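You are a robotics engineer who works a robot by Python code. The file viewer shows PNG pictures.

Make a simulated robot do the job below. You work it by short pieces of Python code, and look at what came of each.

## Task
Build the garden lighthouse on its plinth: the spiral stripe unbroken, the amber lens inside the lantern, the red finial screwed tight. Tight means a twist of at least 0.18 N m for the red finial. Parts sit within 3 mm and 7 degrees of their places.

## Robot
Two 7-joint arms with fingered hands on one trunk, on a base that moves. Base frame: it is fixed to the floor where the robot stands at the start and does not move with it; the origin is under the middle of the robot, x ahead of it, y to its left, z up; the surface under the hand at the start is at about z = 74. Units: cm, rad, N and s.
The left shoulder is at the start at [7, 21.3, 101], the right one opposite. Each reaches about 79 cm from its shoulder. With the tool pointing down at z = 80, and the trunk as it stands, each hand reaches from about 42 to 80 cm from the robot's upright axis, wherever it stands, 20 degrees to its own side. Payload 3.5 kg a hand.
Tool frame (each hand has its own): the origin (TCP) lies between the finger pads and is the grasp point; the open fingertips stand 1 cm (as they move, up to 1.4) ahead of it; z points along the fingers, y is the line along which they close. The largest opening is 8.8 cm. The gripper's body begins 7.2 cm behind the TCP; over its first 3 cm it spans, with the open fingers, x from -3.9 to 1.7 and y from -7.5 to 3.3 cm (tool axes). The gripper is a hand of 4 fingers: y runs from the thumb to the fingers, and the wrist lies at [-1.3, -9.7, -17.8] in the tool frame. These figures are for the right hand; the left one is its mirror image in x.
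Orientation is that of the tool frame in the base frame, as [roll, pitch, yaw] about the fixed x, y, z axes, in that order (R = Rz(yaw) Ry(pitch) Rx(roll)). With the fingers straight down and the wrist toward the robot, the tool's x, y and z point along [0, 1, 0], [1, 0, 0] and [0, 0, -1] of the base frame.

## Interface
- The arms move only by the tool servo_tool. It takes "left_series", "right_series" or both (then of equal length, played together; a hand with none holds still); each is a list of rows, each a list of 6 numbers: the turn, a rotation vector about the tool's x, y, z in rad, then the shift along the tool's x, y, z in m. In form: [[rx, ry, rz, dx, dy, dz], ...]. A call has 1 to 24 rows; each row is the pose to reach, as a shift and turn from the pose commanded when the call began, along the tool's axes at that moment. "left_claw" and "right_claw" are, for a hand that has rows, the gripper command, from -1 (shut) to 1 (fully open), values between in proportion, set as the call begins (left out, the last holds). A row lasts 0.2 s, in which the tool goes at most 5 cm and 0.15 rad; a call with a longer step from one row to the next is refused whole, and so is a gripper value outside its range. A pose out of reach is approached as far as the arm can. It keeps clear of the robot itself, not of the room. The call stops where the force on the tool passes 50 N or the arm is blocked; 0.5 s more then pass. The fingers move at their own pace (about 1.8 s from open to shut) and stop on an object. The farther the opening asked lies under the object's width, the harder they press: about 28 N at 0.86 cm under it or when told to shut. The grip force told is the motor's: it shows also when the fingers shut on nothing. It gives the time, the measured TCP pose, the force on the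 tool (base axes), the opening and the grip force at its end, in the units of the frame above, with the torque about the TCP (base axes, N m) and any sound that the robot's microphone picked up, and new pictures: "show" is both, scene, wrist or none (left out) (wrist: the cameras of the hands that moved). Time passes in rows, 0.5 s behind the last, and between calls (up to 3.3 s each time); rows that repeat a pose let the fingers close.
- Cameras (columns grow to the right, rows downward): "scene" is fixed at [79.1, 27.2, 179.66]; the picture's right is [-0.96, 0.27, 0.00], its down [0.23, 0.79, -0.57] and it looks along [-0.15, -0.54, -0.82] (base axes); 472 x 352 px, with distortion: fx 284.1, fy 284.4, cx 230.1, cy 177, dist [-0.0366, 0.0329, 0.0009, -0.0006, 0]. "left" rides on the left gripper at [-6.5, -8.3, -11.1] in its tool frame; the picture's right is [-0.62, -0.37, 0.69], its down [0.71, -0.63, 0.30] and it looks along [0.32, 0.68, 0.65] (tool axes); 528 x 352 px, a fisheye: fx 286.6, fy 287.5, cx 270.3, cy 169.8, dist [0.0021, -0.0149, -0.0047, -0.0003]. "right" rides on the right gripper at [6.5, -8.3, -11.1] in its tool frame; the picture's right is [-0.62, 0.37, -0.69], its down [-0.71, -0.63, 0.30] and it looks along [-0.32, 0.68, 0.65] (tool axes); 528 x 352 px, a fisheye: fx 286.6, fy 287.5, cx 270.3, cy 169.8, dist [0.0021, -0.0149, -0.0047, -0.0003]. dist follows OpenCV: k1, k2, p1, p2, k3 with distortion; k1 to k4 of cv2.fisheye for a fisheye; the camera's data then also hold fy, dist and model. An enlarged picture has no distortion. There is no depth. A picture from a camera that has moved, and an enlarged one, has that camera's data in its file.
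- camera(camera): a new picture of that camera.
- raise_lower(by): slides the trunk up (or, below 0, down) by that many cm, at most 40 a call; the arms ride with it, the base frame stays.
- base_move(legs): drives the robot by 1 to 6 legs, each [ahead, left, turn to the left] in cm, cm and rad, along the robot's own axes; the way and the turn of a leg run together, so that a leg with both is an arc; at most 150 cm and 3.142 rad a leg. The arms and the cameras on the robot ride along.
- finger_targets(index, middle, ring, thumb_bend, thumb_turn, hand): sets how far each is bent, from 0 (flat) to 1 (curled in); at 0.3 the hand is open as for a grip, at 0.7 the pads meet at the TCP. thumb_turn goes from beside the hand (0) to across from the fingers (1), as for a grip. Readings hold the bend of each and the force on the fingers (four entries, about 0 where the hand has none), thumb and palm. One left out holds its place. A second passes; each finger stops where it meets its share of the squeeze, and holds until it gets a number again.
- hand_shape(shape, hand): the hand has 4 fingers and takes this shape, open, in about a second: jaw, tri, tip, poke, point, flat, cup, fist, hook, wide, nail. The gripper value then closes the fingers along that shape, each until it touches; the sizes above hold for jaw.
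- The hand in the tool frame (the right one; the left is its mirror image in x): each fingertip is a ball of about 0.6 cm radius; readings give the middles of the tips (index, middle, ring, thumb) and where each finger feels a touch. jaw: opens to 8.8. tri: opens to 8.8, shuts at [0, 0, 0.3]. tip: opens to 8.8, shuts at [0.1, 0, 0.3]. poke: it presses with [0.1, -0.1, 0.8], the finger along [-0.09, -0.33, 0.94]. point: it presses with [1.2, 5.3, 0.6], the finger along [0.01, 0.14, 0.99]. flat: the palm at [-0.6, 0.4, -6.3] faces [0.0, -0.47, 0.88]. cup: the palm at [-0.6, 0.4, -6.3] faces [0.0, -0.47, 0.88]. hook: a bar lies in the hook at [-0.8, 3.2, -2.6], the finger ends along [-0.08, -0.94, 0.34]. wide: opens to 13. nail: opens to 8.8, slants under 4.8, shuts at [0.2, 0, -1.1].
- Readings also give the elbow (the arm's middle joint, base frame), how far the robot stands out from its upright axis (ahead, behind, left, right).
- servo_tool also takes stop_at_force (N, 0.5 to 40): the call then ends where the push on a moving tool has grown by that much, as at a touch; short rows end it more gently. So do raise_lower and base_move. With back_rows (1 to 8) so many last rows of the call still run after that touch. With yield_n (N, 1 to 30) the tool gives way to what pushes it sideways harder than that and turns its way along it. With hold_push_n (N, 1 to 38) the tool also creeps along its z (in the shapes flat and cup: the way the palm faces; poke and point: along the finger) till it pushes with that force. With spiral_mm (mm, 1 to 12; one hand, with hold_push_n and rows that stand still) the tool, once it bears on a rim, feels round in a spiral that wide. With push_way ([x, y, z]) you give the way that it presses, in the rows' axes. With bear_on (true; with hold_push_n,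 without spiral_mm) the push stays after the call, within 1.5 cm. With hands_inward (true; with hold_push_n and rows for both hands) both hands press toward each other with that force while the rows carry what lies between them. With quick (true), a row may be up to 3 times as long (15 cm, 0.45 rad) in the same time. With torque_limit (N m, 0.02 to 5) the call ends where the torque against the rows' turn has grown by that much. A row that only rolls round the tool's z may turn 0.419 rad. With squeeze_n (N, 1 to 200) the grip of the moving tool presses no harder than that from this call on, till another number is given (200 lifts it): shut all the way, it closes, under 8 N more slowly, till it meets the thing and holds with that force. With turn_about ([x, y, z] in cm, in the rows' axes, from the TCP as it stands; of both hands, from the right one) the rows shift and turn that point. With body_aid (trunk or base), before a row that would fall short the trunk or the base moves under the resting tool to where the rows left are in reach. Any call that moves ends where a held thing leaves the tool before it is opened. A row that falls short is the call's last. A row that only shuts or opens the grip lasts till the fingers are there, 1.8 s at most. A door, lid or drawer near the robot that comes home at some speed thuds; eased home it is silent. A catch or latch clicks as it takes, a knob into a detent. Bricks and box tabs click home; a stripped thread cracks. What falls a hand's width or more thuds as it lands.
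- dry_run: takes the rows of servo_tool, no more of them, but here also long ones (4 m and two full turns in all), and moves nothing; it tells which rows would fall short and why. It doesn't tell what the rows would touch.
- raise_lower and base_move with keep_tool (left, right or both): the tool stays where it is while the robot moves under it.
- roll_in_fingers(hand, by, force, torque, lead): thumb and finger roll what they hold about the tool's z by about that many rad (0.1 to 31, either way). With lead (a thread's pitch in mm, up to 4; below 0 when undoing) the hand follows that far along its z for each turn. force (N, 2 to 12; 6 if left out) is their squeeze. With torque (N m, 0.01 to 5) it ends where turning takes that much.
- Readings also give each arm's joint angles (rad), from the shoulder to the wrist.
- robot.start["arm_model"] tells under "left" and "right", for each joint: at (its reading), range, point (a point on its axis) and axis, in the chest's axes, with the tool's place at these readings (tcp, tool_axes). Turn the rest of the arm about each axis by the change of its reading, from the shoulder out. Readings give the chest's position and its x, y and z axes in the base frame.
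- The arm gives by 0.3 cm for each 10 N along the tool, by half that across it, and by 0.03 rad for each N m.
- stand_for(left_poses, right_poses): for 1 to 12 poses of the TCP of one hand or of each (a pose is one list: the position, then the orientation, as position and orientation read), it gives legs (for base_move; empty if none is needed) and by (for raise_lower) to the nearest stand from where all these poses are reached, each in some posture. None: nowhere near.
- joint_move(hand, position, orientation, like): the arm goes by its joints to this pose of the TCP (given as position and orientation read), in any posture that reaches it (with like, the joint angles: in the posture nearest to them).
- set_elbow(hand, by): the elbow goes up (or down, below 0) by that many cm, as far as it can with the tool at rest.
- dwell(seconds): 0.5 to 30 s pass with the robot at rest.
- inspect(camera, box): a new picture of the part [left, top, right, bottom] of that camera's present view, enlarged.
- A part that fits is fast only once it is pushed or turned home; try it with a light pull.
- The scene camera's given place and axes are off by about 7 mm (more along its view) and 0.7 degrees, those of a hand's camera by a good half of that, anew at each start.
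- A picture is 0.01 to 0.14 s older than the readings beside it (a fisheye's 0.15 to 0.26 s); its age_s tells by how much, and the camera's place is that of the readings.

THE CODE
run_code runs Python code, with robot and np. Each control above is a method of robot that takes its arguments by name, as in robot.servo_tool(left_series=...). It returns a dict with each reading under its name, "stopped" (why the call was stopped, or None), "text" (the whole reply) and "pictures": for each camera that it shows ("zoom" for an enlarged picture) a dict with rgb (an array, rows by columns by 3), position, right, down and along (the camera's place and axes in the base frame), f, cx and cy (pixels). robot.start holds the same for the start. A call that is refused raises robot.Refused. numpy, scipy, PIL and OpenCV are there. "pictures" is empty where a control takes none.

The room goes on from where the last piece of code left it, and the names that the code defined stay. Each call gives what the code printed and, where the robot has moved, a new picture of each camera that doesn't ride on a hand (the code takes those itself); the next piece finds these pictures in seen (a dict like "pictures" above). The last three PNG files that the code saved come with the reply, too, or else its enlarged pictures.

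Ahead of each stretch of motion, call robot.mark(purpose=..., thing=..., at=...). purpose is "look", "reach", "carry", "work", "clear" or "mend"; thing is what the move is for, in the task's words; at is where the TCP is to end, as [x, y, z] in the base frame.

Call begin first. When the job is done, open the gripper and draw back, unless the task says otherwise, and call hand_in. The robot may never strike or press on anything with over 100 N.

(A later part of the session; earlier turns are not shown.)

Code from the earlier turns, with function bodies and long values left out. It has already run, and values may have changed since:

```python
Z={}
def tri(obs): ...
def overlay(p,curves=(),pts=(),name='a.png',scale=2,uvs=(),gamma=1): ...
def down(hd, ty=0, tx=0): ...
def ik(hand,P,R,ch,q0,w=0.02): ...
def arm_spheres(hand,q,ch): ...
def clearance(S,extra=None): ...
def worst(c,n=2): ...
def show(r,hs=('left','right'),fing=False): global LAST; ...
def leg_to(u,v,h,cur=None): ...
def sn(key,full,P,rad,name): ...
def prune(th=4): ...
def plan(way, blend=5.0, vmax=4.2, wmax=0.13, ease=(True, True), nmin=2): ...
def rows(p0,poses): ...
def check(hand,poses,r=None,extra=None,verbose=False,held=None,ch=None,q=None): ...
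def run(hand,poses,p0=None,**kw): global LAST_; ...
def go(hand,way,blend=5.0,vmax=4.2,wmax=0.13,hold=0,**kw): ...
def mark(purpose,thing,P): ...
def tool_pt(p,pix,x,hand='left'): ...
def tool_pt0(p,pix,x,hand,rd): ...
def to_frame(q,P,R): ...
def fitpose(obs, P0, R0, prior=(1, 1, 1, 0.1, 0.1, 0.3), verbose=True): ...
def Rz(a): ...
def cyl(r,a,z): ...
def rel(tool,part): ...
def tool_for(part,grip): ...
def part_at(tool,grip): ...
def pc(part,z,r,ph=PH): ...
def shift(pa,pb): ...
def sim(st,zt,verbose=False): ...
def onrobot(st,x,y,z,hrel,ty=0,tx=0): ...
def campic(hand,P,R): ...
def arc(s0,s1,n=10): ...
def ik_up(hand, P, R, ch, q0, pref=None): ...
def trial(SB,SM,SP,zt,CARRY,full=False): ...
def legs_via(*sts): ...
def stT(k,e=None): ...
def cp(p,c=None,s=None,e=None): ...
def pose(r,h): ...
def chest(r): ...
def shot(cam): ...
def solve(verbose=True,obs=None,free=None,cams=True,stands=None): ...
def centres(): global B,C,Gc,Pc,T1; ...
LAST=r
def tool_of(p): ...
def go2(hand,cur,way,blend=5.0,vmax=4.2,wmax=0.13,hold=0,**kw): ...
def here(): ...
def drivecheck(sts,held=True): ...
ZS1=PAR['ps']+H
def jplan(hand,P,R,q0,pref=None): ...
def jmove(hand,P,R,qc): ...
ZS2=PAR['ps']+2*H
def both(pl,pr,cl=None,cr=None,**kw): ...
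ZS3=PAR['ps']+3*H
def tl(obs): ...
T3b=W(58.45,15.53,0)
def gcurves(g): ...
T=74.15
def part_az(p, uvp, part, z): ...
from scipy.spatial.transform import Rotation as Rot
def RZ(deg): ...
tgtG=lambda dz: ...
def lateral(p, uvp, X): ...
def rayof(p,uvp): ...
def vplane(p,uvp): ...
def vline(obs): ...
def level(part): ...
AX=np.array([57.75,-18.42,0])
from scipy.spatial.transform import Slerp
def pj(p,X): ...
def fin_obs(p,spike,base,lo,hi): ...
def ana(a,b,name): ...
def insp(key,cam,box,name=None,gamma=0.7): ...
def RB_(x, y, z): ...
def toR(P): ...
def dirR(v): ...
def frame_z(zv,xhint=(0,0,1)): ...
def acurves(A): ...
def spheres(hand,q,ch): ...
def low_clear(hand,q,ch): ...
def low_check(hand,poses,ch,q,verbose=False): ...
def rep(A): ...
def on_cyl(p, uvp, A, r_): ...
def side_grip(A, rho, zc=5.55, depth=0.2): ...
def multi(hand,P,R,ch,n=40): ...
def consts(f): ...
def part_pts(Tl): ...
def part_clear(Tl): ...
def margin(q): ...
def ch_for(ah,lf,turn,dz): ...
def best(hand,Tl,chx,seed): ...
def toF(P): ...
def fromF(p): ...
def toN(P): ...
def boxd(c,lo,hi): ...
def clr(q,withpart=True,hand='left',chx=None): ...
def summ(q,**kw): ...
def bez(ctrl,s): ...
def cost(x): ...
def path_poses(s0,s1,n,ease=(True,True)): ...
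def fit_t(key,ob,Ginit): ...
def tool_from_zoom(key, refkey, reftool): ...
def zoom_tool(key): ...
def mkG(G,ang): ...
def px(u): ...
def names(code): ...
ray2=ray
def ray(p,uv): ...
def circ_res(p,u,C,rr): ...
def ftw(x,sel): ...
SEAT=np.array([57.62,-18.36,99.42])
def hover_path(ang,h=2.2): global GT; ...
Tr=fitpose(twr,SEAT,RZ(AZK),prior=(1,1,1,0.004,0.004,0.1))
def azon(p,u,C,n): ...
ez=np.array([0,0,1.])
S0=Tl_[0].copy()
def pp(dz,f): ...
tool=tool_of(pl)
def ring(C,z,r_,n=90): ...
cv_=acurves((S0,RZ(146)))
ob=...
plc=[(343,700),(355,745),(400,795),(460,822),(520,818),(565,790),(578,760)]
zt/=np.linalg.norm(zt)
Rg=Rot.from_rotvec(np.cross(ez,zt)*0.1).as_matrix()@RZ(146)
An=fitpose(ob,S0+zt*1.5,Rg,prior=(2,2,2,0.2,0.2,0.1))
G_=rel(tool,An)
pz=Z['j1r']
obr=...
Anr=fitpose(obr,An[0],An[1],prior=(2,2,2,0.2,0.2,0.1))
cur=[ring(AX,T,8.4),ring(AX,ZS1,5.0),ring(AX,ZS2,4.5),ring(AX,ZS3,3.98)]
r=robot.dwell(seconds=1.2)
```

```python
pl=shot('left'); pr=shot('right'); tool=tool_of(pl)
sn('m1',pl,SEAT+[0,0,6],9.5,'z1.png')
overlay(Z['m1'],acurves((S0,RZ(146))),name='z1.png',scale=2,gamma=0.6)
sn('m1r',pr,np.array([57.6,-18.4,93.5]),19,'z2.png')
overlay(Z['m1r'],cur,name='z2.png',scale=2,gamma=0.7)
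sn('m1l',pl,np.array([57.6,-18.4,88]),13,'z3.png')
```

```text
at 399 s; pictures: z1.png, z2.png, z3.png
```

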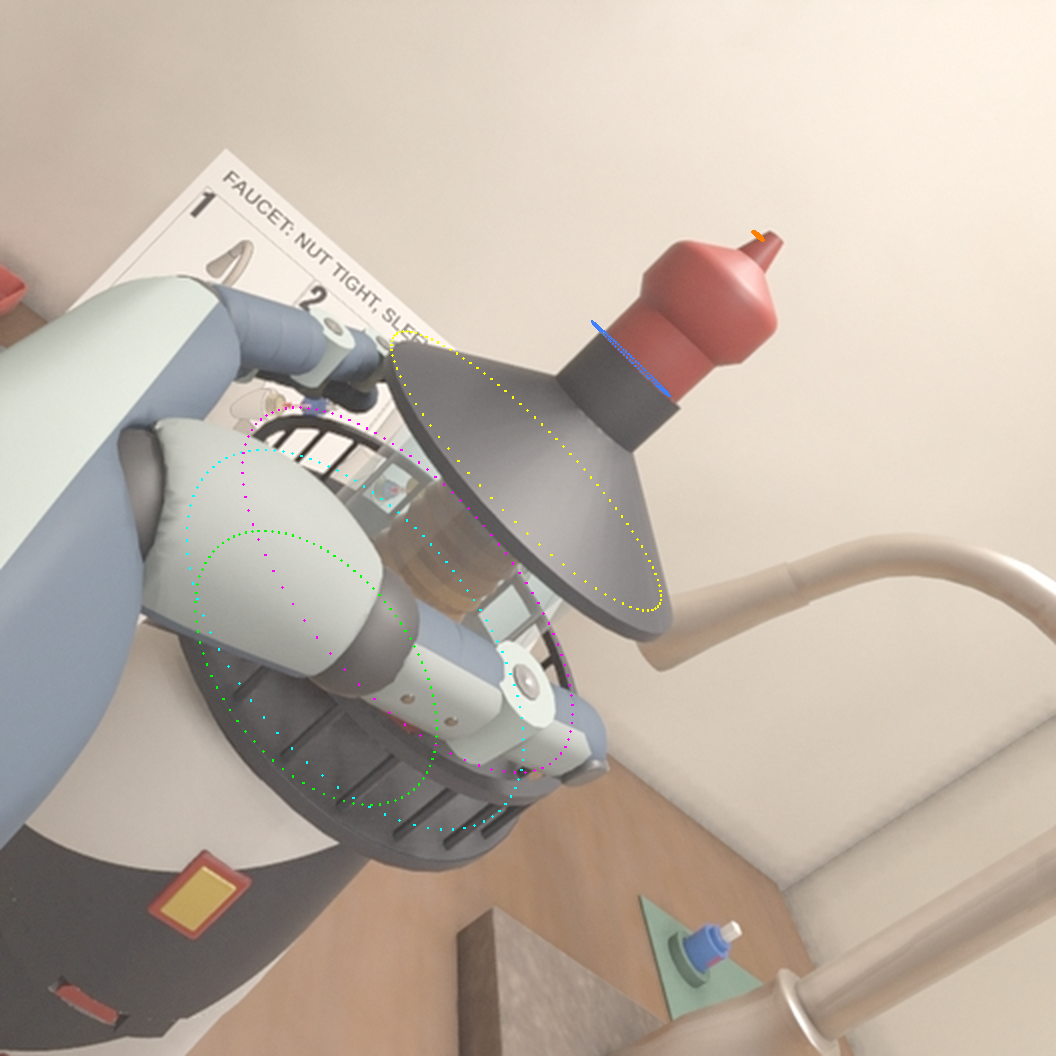

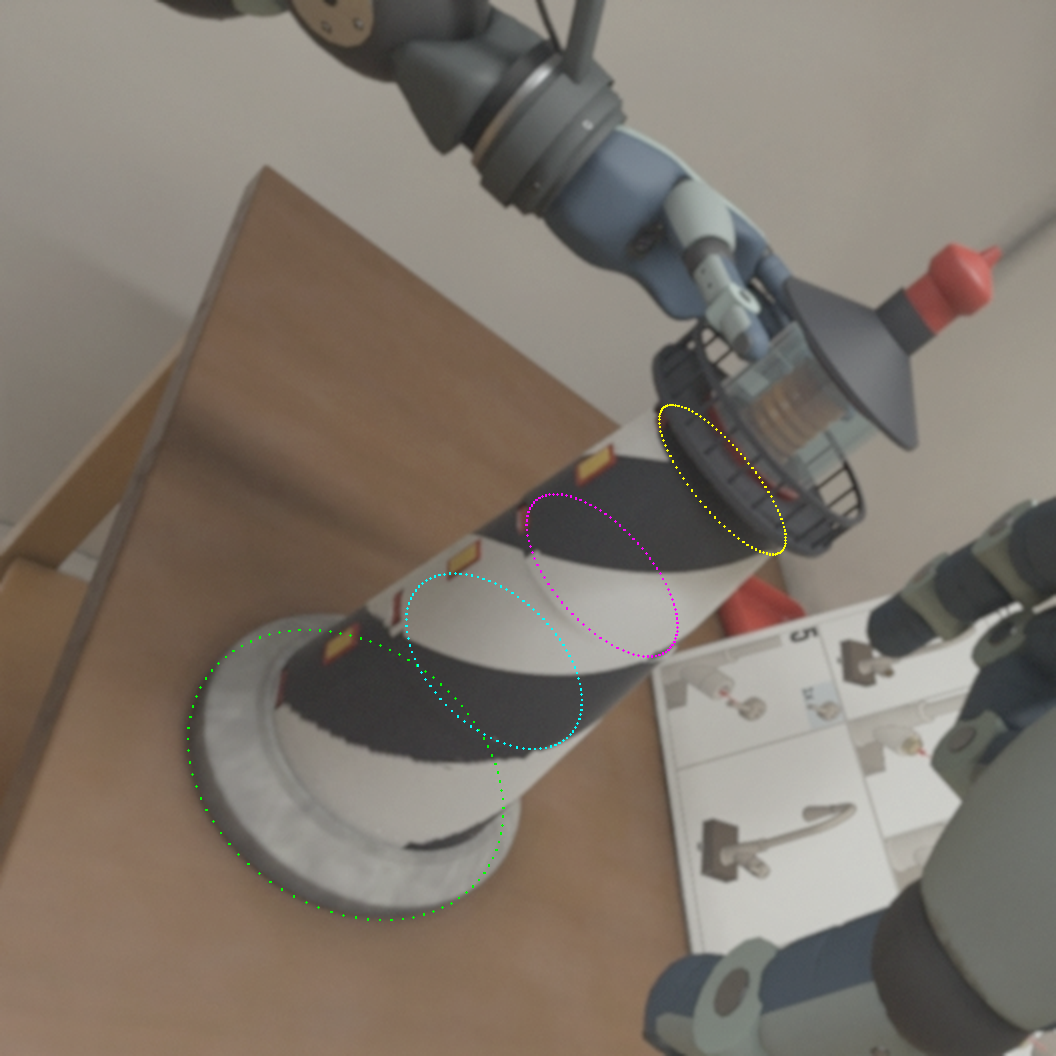

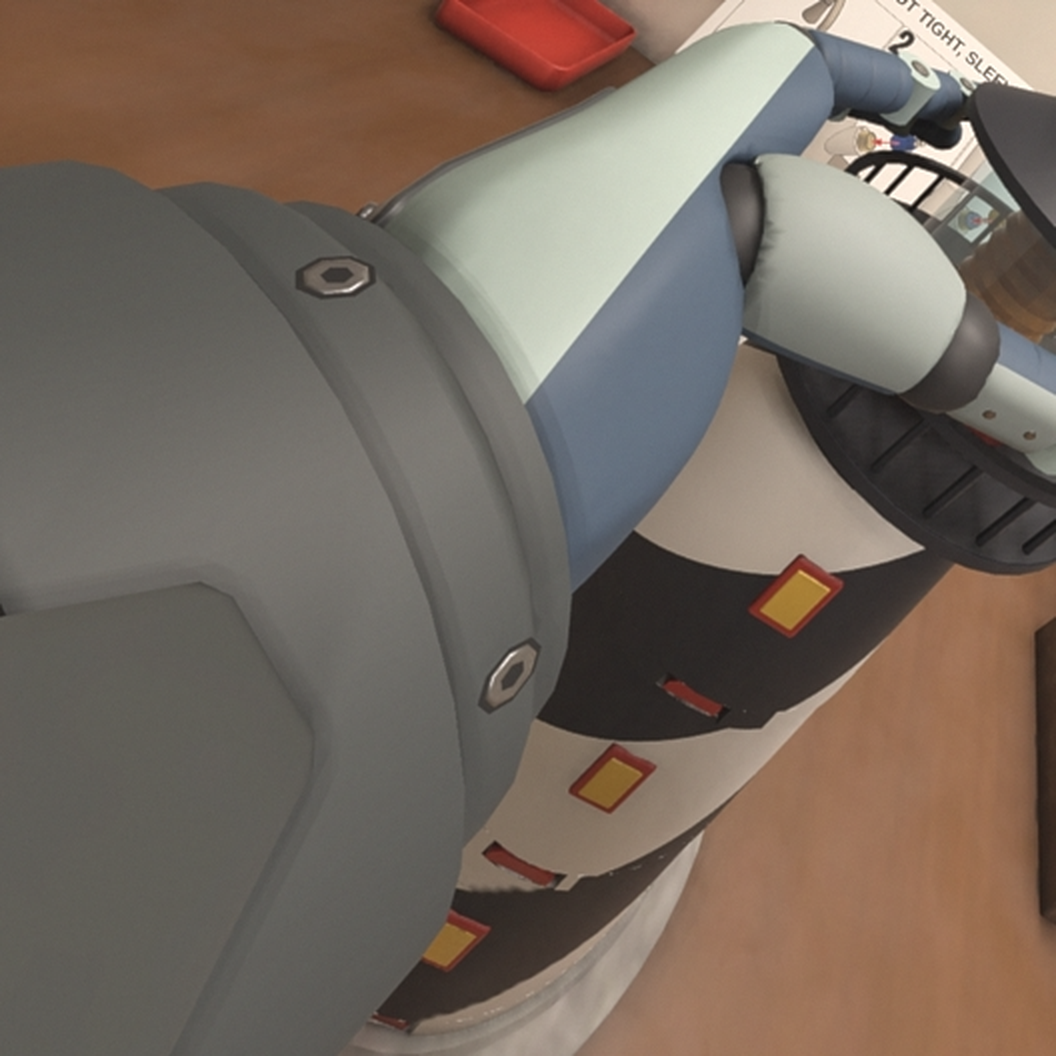

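```python
pz=Z['m1']
ob=[('c',pz,[(386,365),(405,415),(450,480),(510,545),(580,605),(645,641)],(7.3,4.28)),('c',pz,[(608,338),(640,372),(676,403)],(10.93,1.19)),('p',pz,(777,238),(0,0,14.6)),
('c',pz,[(182,650),(215,720),(270,787),(340,843),(410,870),(470,862)],(1.42,5.43)),('c',pz,[(236,696),(284,757),(340,803),(397,835),(447,846),(486,835)],(1.87,5.06))]
An=fitpose(ob,S0+[-0.3,0.3,0],RZ(146),prior=(2,2,2,0.2,0.2,0.1))
print((An[0]-S0).round(2),An[1][:,2].round(3))
G_=rel(tool,An); print((G_[0]+G_[1][:,2]*5.75).round(2),G_[1][:,2].round(3))
print('posts',[azon(pz,u,An[0]+1.87*An[1][:,2],An[1][:,2]) for u in ob[4][2]])
sn('m2r',pr,SEAT+[0,0,6],9.5,'z1.png')
overlay(Z['m2r'],acurves((An[0]-S0+Tr[0],An[1])),name='z1.png',scale=2,gamma=0.55)
print(LAST['right_joint angles'],LAST['right_elbow'],toF(LAST['right_elbow']))
```

```text
fit [57.8  15.48 99.41] axis [ 0.03 -0.01  1.  ] az 177.3 sd [0.03 0.05 0.02 0.01 0.   0.1 ] rms [0.7, 1.4, 1.9, 2.3, 2.2]
[-0.67  0.43  0.02] [ 0.02 -0.02  1.  ]
[ 0.11 -0.09  1.08] [-0.99  0.04  0.1 ]
posts [(115.9, 5.2), (130.8, 5.17), (145.7, 5.09), (161.1, 5.09), (176.4, 5.11), (-167.5, 5.11)]
[2.93, 0.531, -1.29, 2.346, -1.21, -0.609, -1.623] [16.83, -32.32, 142.72] [ 22.16 -33.91 142.72]
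at 399 s; pictures: z1.png
```

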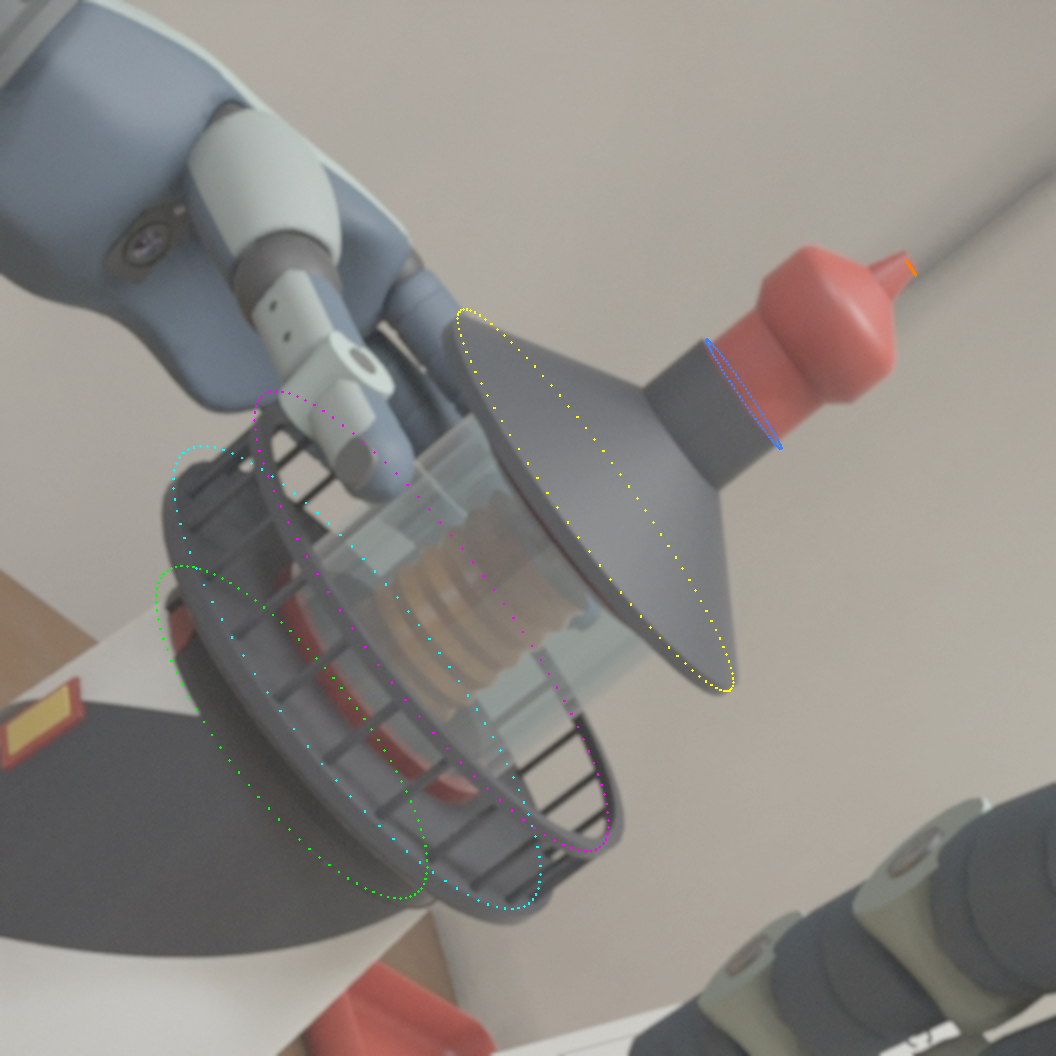

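```python
pz=Z['m2r']
obr=[('c',pz,[(163,510),(175,570),(220,660),(290,760),(370,850),(450,910),(505,924),(540,912)],(1.42,5.43)),
('c',pz,[(192,495),(192,530),(207,580),(237,637),(278,700),(330,762),(381,815),(430,858),(474,886),(510,898)],(1.87,5.06)),
('c',pz,[(446,330),(470,400),(520,480),(590,575),(660,655),(720,695)],(7.3,4.28)),('c',pz,[(705,339),(738,392),(776,446)],(10.93,1.19)),('p',pz,(909,260),(0,0,14.6))]
Anr=fitpose(obr,An[0],An[1],prior=(2,2,2,0.2,0.2,0.1))
print((Anr[0]-Tr[0]).round(2),Anr[1][:,2].round(3))
FIN=Anr[0]+Anr[1][:,2]*12.8; print('finial R',FIN.round(2),'L',(An[0]+An[1][:,2]*12.8).round(2))
pL=pose(LAST,'left'); pR=pose(LAST,'right'); chN=chest(LAST)
yl=pL[1][:,1].copy(); yl[2]=0; yl/=np.linalg.norm(yl); xl=-ez; zl=np.cross(xl,yl)
RL=np.c_[xl,yl,zl]
LC=An[0]+An[1][:,2]*5.75
TL=(LC-RL@np.array([0.05,0.25,0.0]),RL)
print('left move in tool',(pL[1].T@(TL[0]-pL[0])).round(2),Rot.from_matrix(pL[1].T@RL).as_rotvec().round(3))
HD=100
Rg=down(HD); Pg=FIN+[0,0,0.3]-Rg@np.array([0,0.1,0])
sl=Slerp([0,1],Rot.from_matrix([pR[1],Rg]))
FR=toF(pR[0]); print(FR,toF(Pg))
way=[pR,(fromF((40,-16,116.5)),sl(0.4).as_matrix()),(Pg+[0,0,7],sl(0.97).as_matrix()),(Pg+[0,0,4.0],Rg)]
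PR=plan(way,blend=5,vmax=3.5,wmax=0.1)
print(len(PR),robot.dry_run(right_series=rows(pR,PR))['text'][:300])
more=[(Pg,Rg)]+[(Pg,down(h_)) for h_ in (90,80,70,60,50)]
print(robot.dry_run(right_series=rows(pR,PR+more))['text'][:400])
q=np.array(LAST['right_joint angles'])
qL=np.array(LAST['left_joint angles']); spL=arm_spheres('left',qL,chN)
CL=np.array([c for v in spL.values() for c,r_ in v]); RLr=np.array([r_ for v in spL.values() for c,r_ in v])
for P_,R_ in PR[::2]+more:
    q,e=ik('right',P_,R_,chN,q)
    sp=arm_spheres('right',q,chN)
    dmin=min((np.linalg.norm(CL-c,axis=1)-RLr-r_).min() for v in sp.values() for c,r_ in v)
    print(toF(P_).round(1),q.round(2),round(e,2),'to left',round(dmin,1))
```

```text
fit [57.99 15.19 99.69] axis [-0.    0.01  1.  ] az 177.8 sd [0.07 0.04 0.02 0.   0.01 0.1 ] rms [2.3, 1.4, 1.9, 2.2, 0.4]
[-0.66  0.05  0.06] [0.01 0.01 1.  ]
finial R [ 57.12 -18.25 112.48] L [ 57.25 -18.35 112.2 ]
left move in tool [ 0.15 -0.5   1.2 ] [-0.    0.08 -0.02]
[ 37.56 -24.03 106.97] [ 48.41  -0.35 112.78]
12 every row is in reach
right fingertips at the last pose, as now bent (base frame): [[58.7, -14.7, 116.5], [57.8, -18.8, 120.8], [58.9, -19.6, 121.5], [55.7, -21.9, 116.6]]
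every row is in reach
right fingertips at the last pose, as now bent (base frame): [[60.9, -17.1, 112.5], [57.2, -19.1, 116.8], [57.3, -20.4, 117.5], [53.4, -19.5, 112.6]]
[ 37.8 -23.3 107.8] [ 2.93  0.49 -1.25  2.34 -1.21 -0.61 -1.59] 0.0 to left 14.9
[ 38.8 -19.9 111.9] [ 2.96  0.3  -1.1   2.33 -1.21 -0.64 -1.41] 0.0 to left 13.1
[ 40.6 -15.2 116.1] [ 2.97  0.13 -0.89  2.21 -1.27 -0.66 -1.15] 0.0 to left 12.3
[ 43.4  -9.6 117.8] [ 2.9   0.05 -0.64  2.01 -1.28 -0.65 -0.94] 0.0 to left 11.8
[ 46.5  -3.9 119. ] [ 2.78  0.02 -0.41  1.73 -1.28 -0.7  -0.74] 0.0 to left 11.6
[ 48.4  -0.4 117.7] [ 2.65  0.   -0.29  1.54 -1.27 -0.76 -0.66] 0.0 to left 9.8
[ 48.4  -0.3 112.8] [ 2.58 -0.05 -0.34  1.64 -1.22 -0.65 -0.81] 0.0 to left 4.9
[ 48.4  -0.3 112.8] [ 2.64 -0.1  -0.36  1.74 -1.15 -0.55 -0.75] 0.0 to left 4.8
[ 48.4  -0.3 112.8] [ 2.7  -0.15 -0.38  1.84 -1.08 -0.45 -0.67] 0.0 to left 4.8
[ 48.4  -0.3 112.8] [ 2.75 -0.2  -0.38  1.92 -1.01 -0.36 -0.57] 0.0 to left 4.9
[ 48.4  -0.3 112.8] [ 2.8  -0.26 -0.37  1.99 -0.94 -0.27 -0.44] 0.0 to left 4.8
[ 48.4  -0.3 112.8] [ 2.85 -0.33 -0.36  2.05 -0.87 -0.21 -0.29] 0.0 to left 4.9
at 399 s; pictures: scene
```

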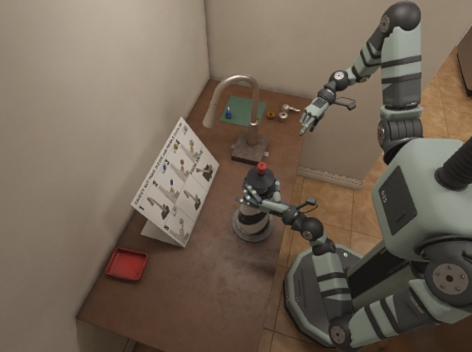

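```python
mark('reach','red finial (right hand), lantern (left hand steadies)',Pg)
r=robot.hand_shape(shape='tri',hand='right')
show(r,('right',),True)
pL=pose(r,'left') if False else pL
n=len(PR)
slL=Slerp([0,1],Rot.from_matrix([pL[1],TL[1]]))
fr=(1-np.cos(np.pi*np.arange(1,n+1)/n))/2
PLs=[(pL[0]+(TL[0]-pL[0])*f_,slL(min(1,f_*1.5)).as_matrix()) for f_ in fr]
r=robot.servo_tool(right_series=rows(pR,PR+[PR[-1]]*2),left_series=rows(pL,PLs+[PLs[-1]]*2),right_claw=0.1)
show(r,('left','right'),True)
```

```text
t 399.5 stopped: None base [ 9.39 15.9 ] 14.6 chest z 119.41 {}
  right uv [ 47.03  -8.38 106.97] hd 62.0 z [ 0.2   0.38 -0.9 ] F [0.1, -1.0, 0.9] M [0.01, 0.0, 0.01] w 8.1 grip 0.1 q [2.93, 0.531, -1.29, 2.346, -1.21, -0.609, -1.623] elb [ 31.58 -18.19 142.72]
   tips [[0.71, 4.99, 0.21], [-0.86, 4.44, 0.24], [-2.05, -0.62, -4.72], [0.05, -5.01, 0.01]] bend [0.3, 0.35, 0.95, 0.33, 0.97] ff [0.1, 0.0, 0.0, 0.1, 0.0, 0.0] {}
t 403.3 stopped: None base [ 9.39 15.9 ] 14.6 chest z 119.38 {}
  left uv [ 57.64  15.29 105.17] hd 33.1 z [ 0.55 -0.84  0.  ] F [0.2, 0.0, 0.5] M [0.02, 0.02, 0.01] w 8.78 grip 0.1 q [0.653, 0.307, 1.758, 2.039, -0.733, 0.684, -1.239] elb [27.18 48.9  96.9 ]
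   tips [[-0.52, 5.14, 0.26], [0.91, 5.34, 0.29], [2.7, 8.25, -1.98], [-0.02, -5.24, 0.03]] bend [0.29, 0.28, 0.0, 0.35, 0.98] ff [0.0, 0.0, 0.1, 0.0, 0.0, 0.0] {}
  right uv [ 58.09  15.35 116.92] hd 99.9 z [-0. -0. -1.] F [0.1, -0.4, -1.7] M [-0.01, -0.02, -0.02] w 4.87 grip 0.0 q [2.667, 0.017, -0.253, 1.583, -1.203, -0.771, -0.712] elb [ 37.31  -0.63 144.52]
   tips [[0.71, 3.04, 0.42], [-0.73, 2.98, 0.3], [-2.03, -0.58, -4.63], [0.02, -3.12, 0.29]] bend [0.48, 0.48, 0.95, 0.47, 1.0] ff [0.0, 0.0, 0.0, 0.0, 0.1, 0.0] {}
at 403 s; pictures: scene
```

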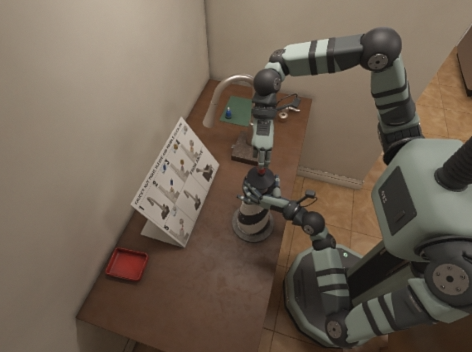

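```python
pl=shot('left'); pr=shot('right'); tool=tool_of(pl); toolR=tool_of(pr)
sn('n1',pl,SEAT+[0,0,8.5],11,'z1.png')
overlay(Z['n1'],acurves(An),name='z1.png',scale=2,gamma=0.6)
sn('n1r',pr,SEAT+[0,0,10.5],9,'z2.png')
overlay(Z['n1r'],acurves(Anr),name='z2.png',scale=2,gamma=0.6)
```

```text
at 403 s; pictures: z1.png, z2.png
```

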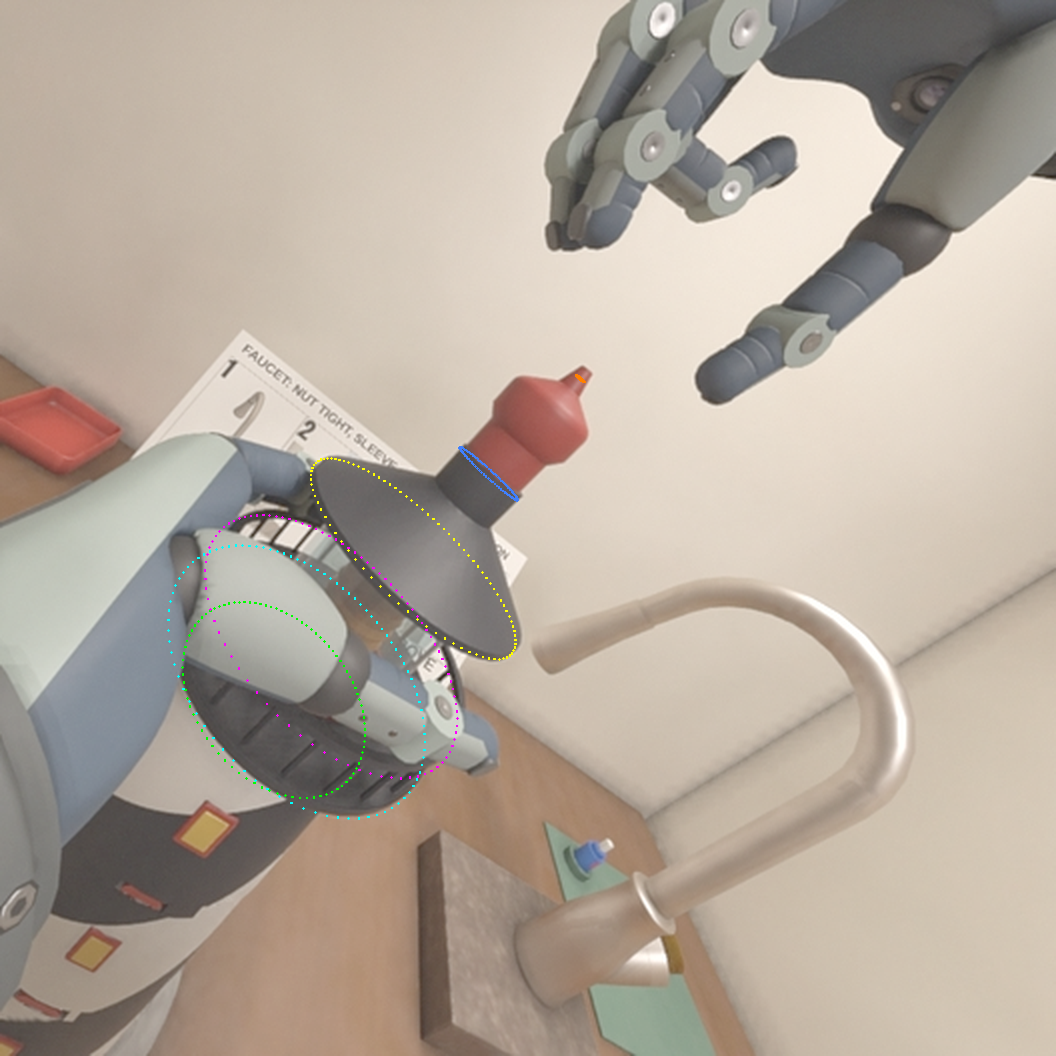

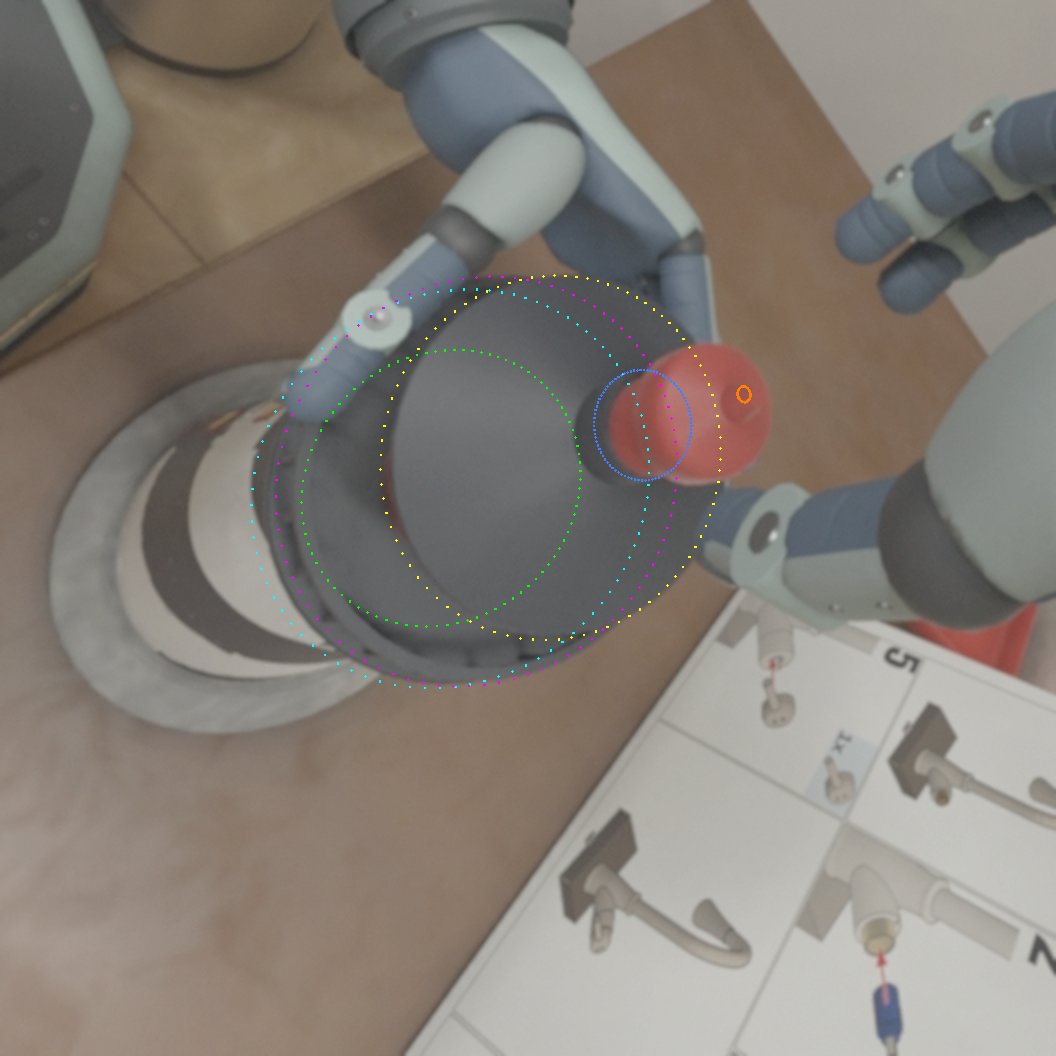

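```python
sn('n2',pl,FIN+[0,0,2.5],5.0,'z1.png')
sn('n2r',pr,FIN+[0,0,2.0],4.5,'z2.png')
tipsR=np.array(LAST['right_fingertips'])
def ballc(C,r_,p):
    v=C-p['position']; v/=np.linalg.norm(v); a=np.cross(v,ez); a/=np.linalg.norm(a); b=np.cross(v,a)
    th=np.linspace(0,2*np.pi,60); return C+r_*(np.outer(np.cos(th),a)+np.outer(np.sin(th),b))
for k,nm in (('n2','z1.png'),('n2r','z2.png')):
    overlay(Z[k],[ballc(toolR[0]+toolR[1]@t_,0.6,Z[k]) for t_ in tipsR[[0,1,3]]],name=nm,scale=2,gamma=0.7)
```

```text
at 403 s; pictures: z1.png, z2.png
```

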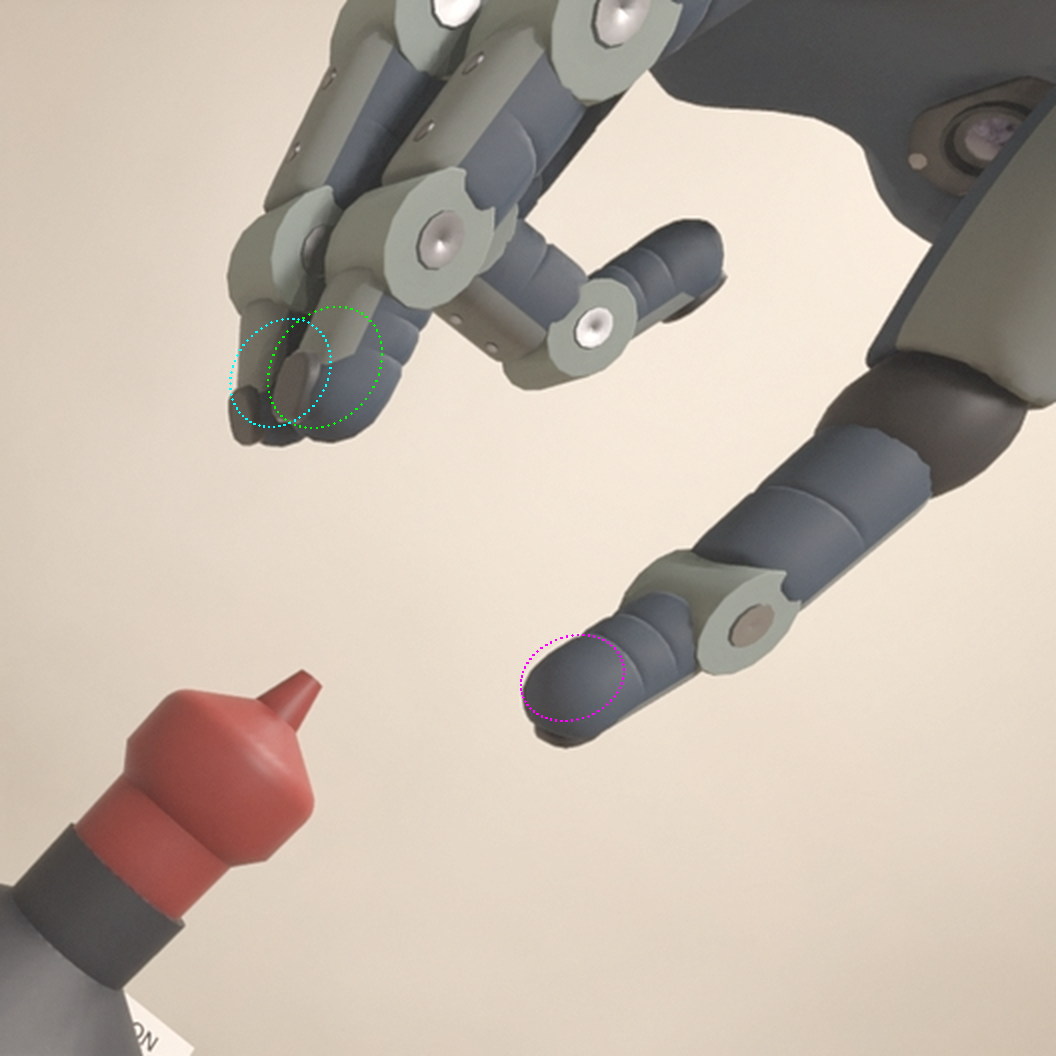

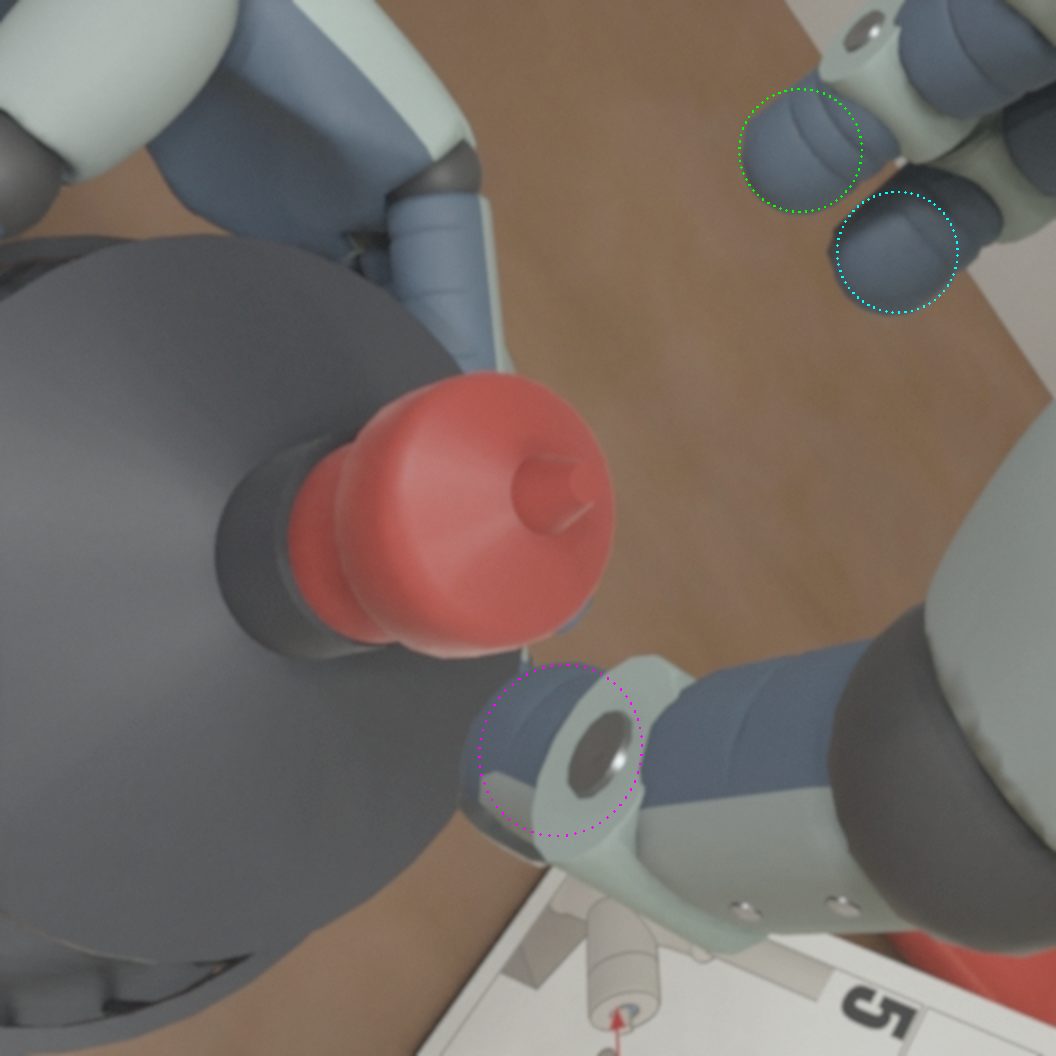

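```python
X,res_=tri([(cp(Z['n2']),(304,665),2),(cp(Z['n2r']),(588,478),2)])
spk=toolR[1].T@(X-toolR[0]); print(X,res_,spk.round(2))
pz=Z['n1']
ob=[('c',pz,[(310,480),(330,525),(375,580),(430,630),(490,660)],(7.3,4.28)),('c',pz,[(464,449),(490,474),(520,495)],(10.93,1.19)),('p',pz,(586,370),(0,0,14.6)),
('c',pz,[(183,690),(210,740),(260,787),(320,812),(360,814)],(1.42,5.43)),('c',pz,[(209,706),(243,744),(285,775),(326,794),(361,800)],(1.87,5.06))]
An2=fitpose(ob,An[0],An[1],prior=(2,2,2,0.02,0.02,0.1))
G_=rel(tool,An2); print((G_[0]+G_[1][:,2]*5.75).round(2),G_[1][:,2].round(3))
```

```text
[ 57.41 -18.18 114.35] [0.0, 0.0] [-0.15  0.1   2.6 ]
fit [57.88 15.53 99.53] axis [ 0.04 -0.02  1.  ] az 175.3 sd [0.05 0.07 0.02 0.01 0.01 0.09] rms [1.2, 1.8, 2.9, 3.0, 3.1]
[ 0.06  0.47 -0.1 ] [-1.    0.02  0.05]
at 403 s; pictures: none, as the robot has not moved
```

```python
mark('work','lantern (steady it while the red finial is tightened)',pose(LAST,'left')[0])
r=robot.finger_targets(index=0.45,middle=0.46,thumb_bend=0.54,hand='left')
show(r,('left',),True)
```

```text
t 404.5 stopped: None base [ 9.39 15.9 ] 14.6 chest z 119.39 {}
  left uv [ 57.69  15.23 105.17] hd 33.2 z [ 0.55 -0.84  0.  ] F [1.8, 0.0, 0.3] M [0.0, -0.01, -0.01] w 7.17 grip 0.7 q [0.653, 0.307, 1.758, 2.039, -0.733, 0.684, -1.239] elb [27.18 48.9  96.9 ]
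   tips [[-0.55, 5.01, 0.19], [0.86, 3.3, 0.47], [2.7, 8.25, -1.98], [0.22, -3.68, 0.24]] bend [0.3, 0.46, 0.0, 0.35, 0.99] ff [0.0, 1.6, 0.0, 0.0, 0.0, 0.0] {'left_touch': [None, [0.85, 2.9, 0.32], None, None]}
at 405 s; pictures: scene
```

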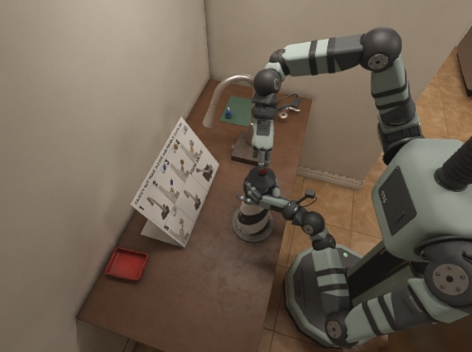

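```python
pl=shot('left'); pr=shot('right'); tool=tool_of(pl); toolR=tool_of(pr)
sn('o1',pl,SEAT+[0,0,8.5],11,'z1.png')
overlay(Z['o1'],acurves(An2),name='z1.png',scale=2,gamma=0.6)
sn('o2',pl,FIN+[0,0,2.5],5.0,'z3.png')
sn('o2r',pr,FIN+[0,0,2.0],4.5,'z2.png')
```

```text
at 405 s; pictures: z1.png, z3.png, z2.png
```

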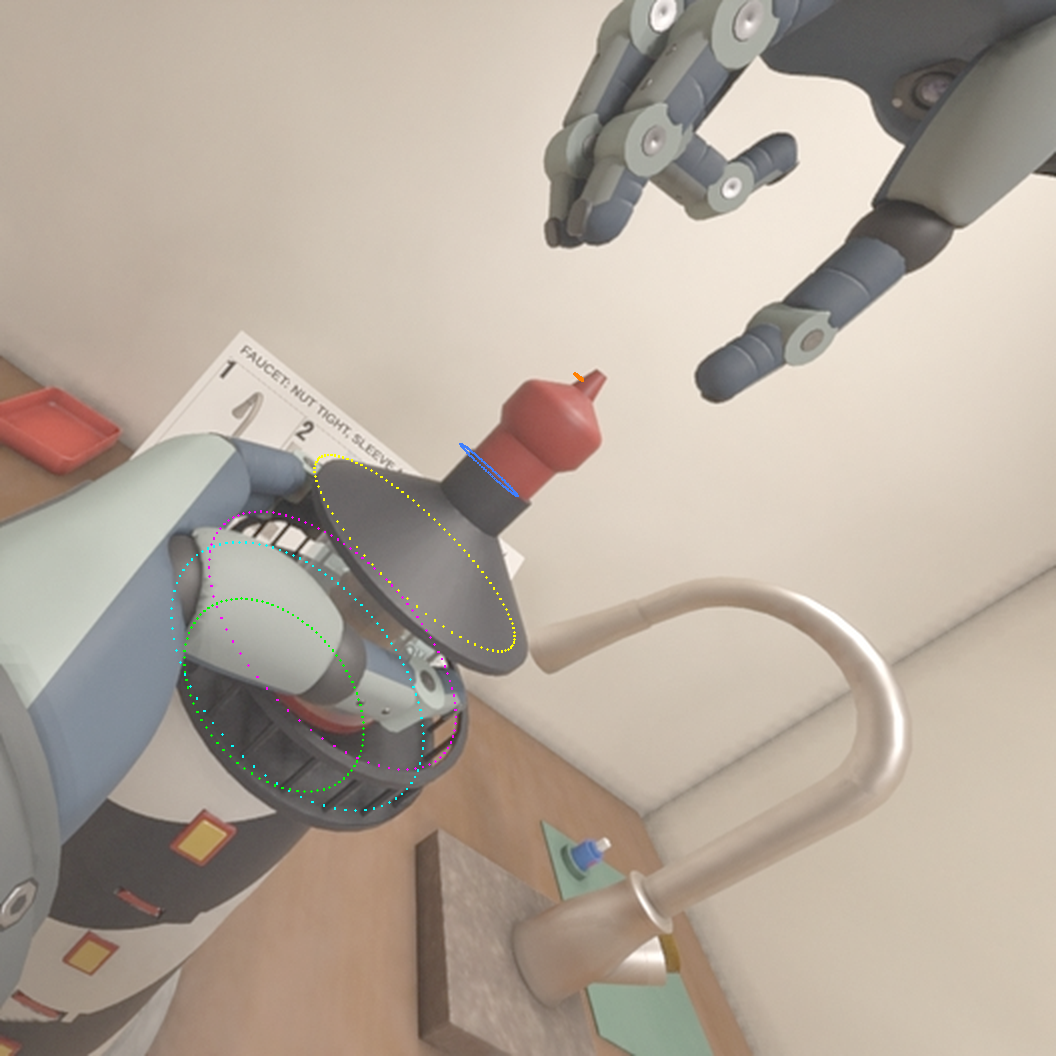

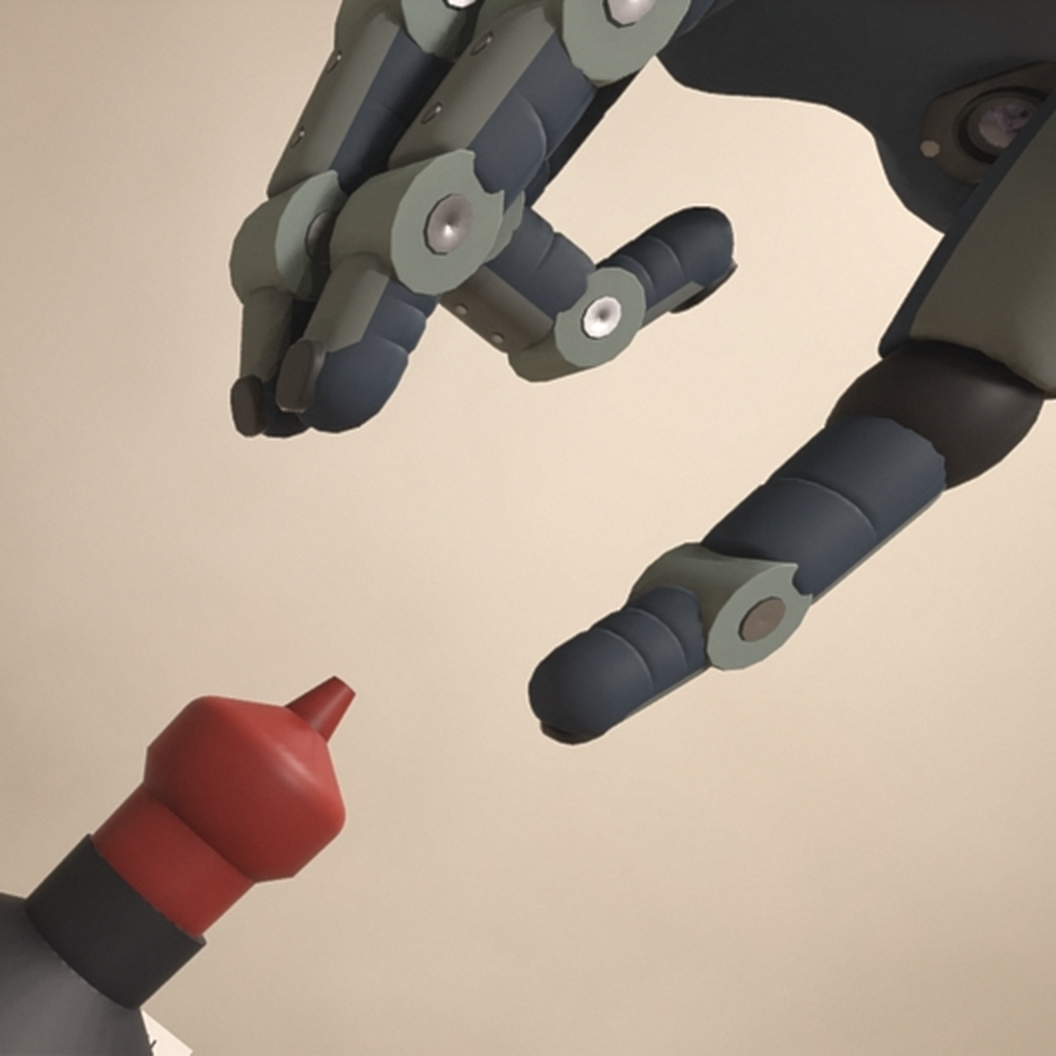

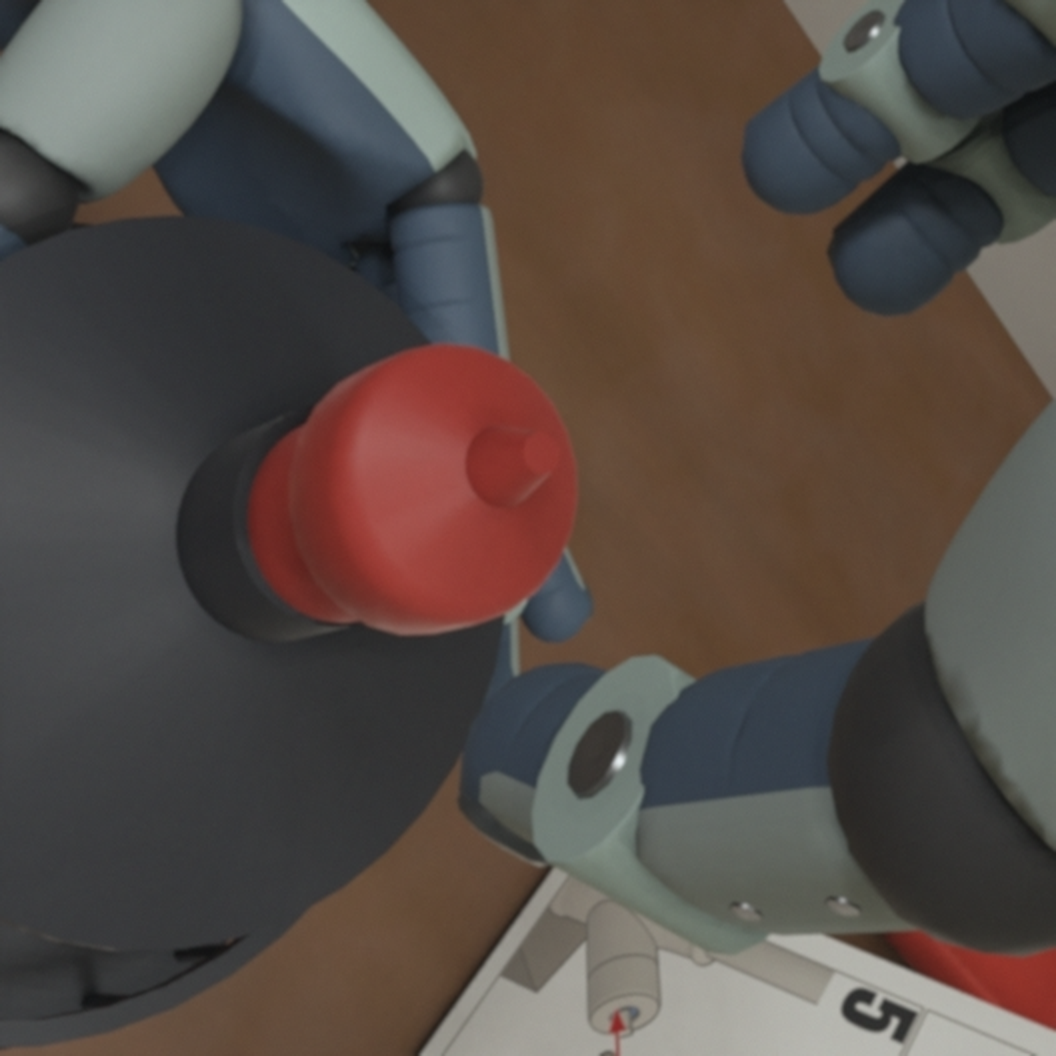

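```python
r=robot.finger_targets(index=0.6,thumb_bend=0.66,hand='left')
show(r,('left',),True); print(r.get('left_mean force'))
```

```text
t 406.0 stopped: None base [ 9.39 15.9 ] 14.6 chest z 119.38 {}
  left uv [ 57.71  15.28 105.15] hd 33.1 z [ 0.55 -0.84  0.  ] F [-0.2, 0.8, 0.3] M [0.01, 0.02, -0.01] w 4.71 grip 12.1 q [0.653, 0.309, 1.758, 2.039, -0.733, 0.686, -1.239] elb [26.92 48.66 96.69]
   tips [[-0.66, 3.8, 0.49], [0.85, 3.54, 0.38], [2.7, 8.25, -1.98], [0.23, -2.32, 0.43]] bend [0.4, 0.43, 0.0, 0.68, 1.0] ff [5.7, 5.7, 0.0, 0.1, 11.8, 0.0] {'left_touch': [[-0.71, 3.38, 0.06], [0.83, 3.36, 0.36], None, [0.21, -2.22, 0.36]]}
[-0.36, -0.59, 0.38]
at 406 s; pictures: scene
```

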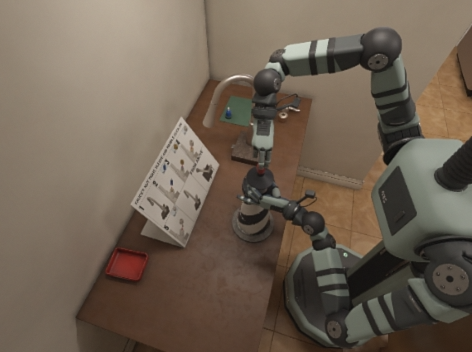

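```python
pl=shot('left'); pr=shot('right'); tool=tool_of(pl); toolR=tool_of(pr)
sn('o1',pl,SEAT+[0,0,8.5],11,'z1.png')
overlay(Z['o1'],acurves(An2),name='z1.png',scale=2,gamma=0.6)
sn('o2',pl,FIN+[0,0,2.5],5.0,'z3.png')
overlay(Z['o2'],[ballc(toolR[0]+toolR[1]@t_,0.6,Z['o2']) for t_ in tipsR[[0,1,3]]],name='z3.png',scale=2,gamma=0.7)
sn('o2r',pr,FIN+[0,0,2.0],4.5,'z2.png')
```

```text
at 406 s; pictures: z1.png, z3.png, z2.png
```

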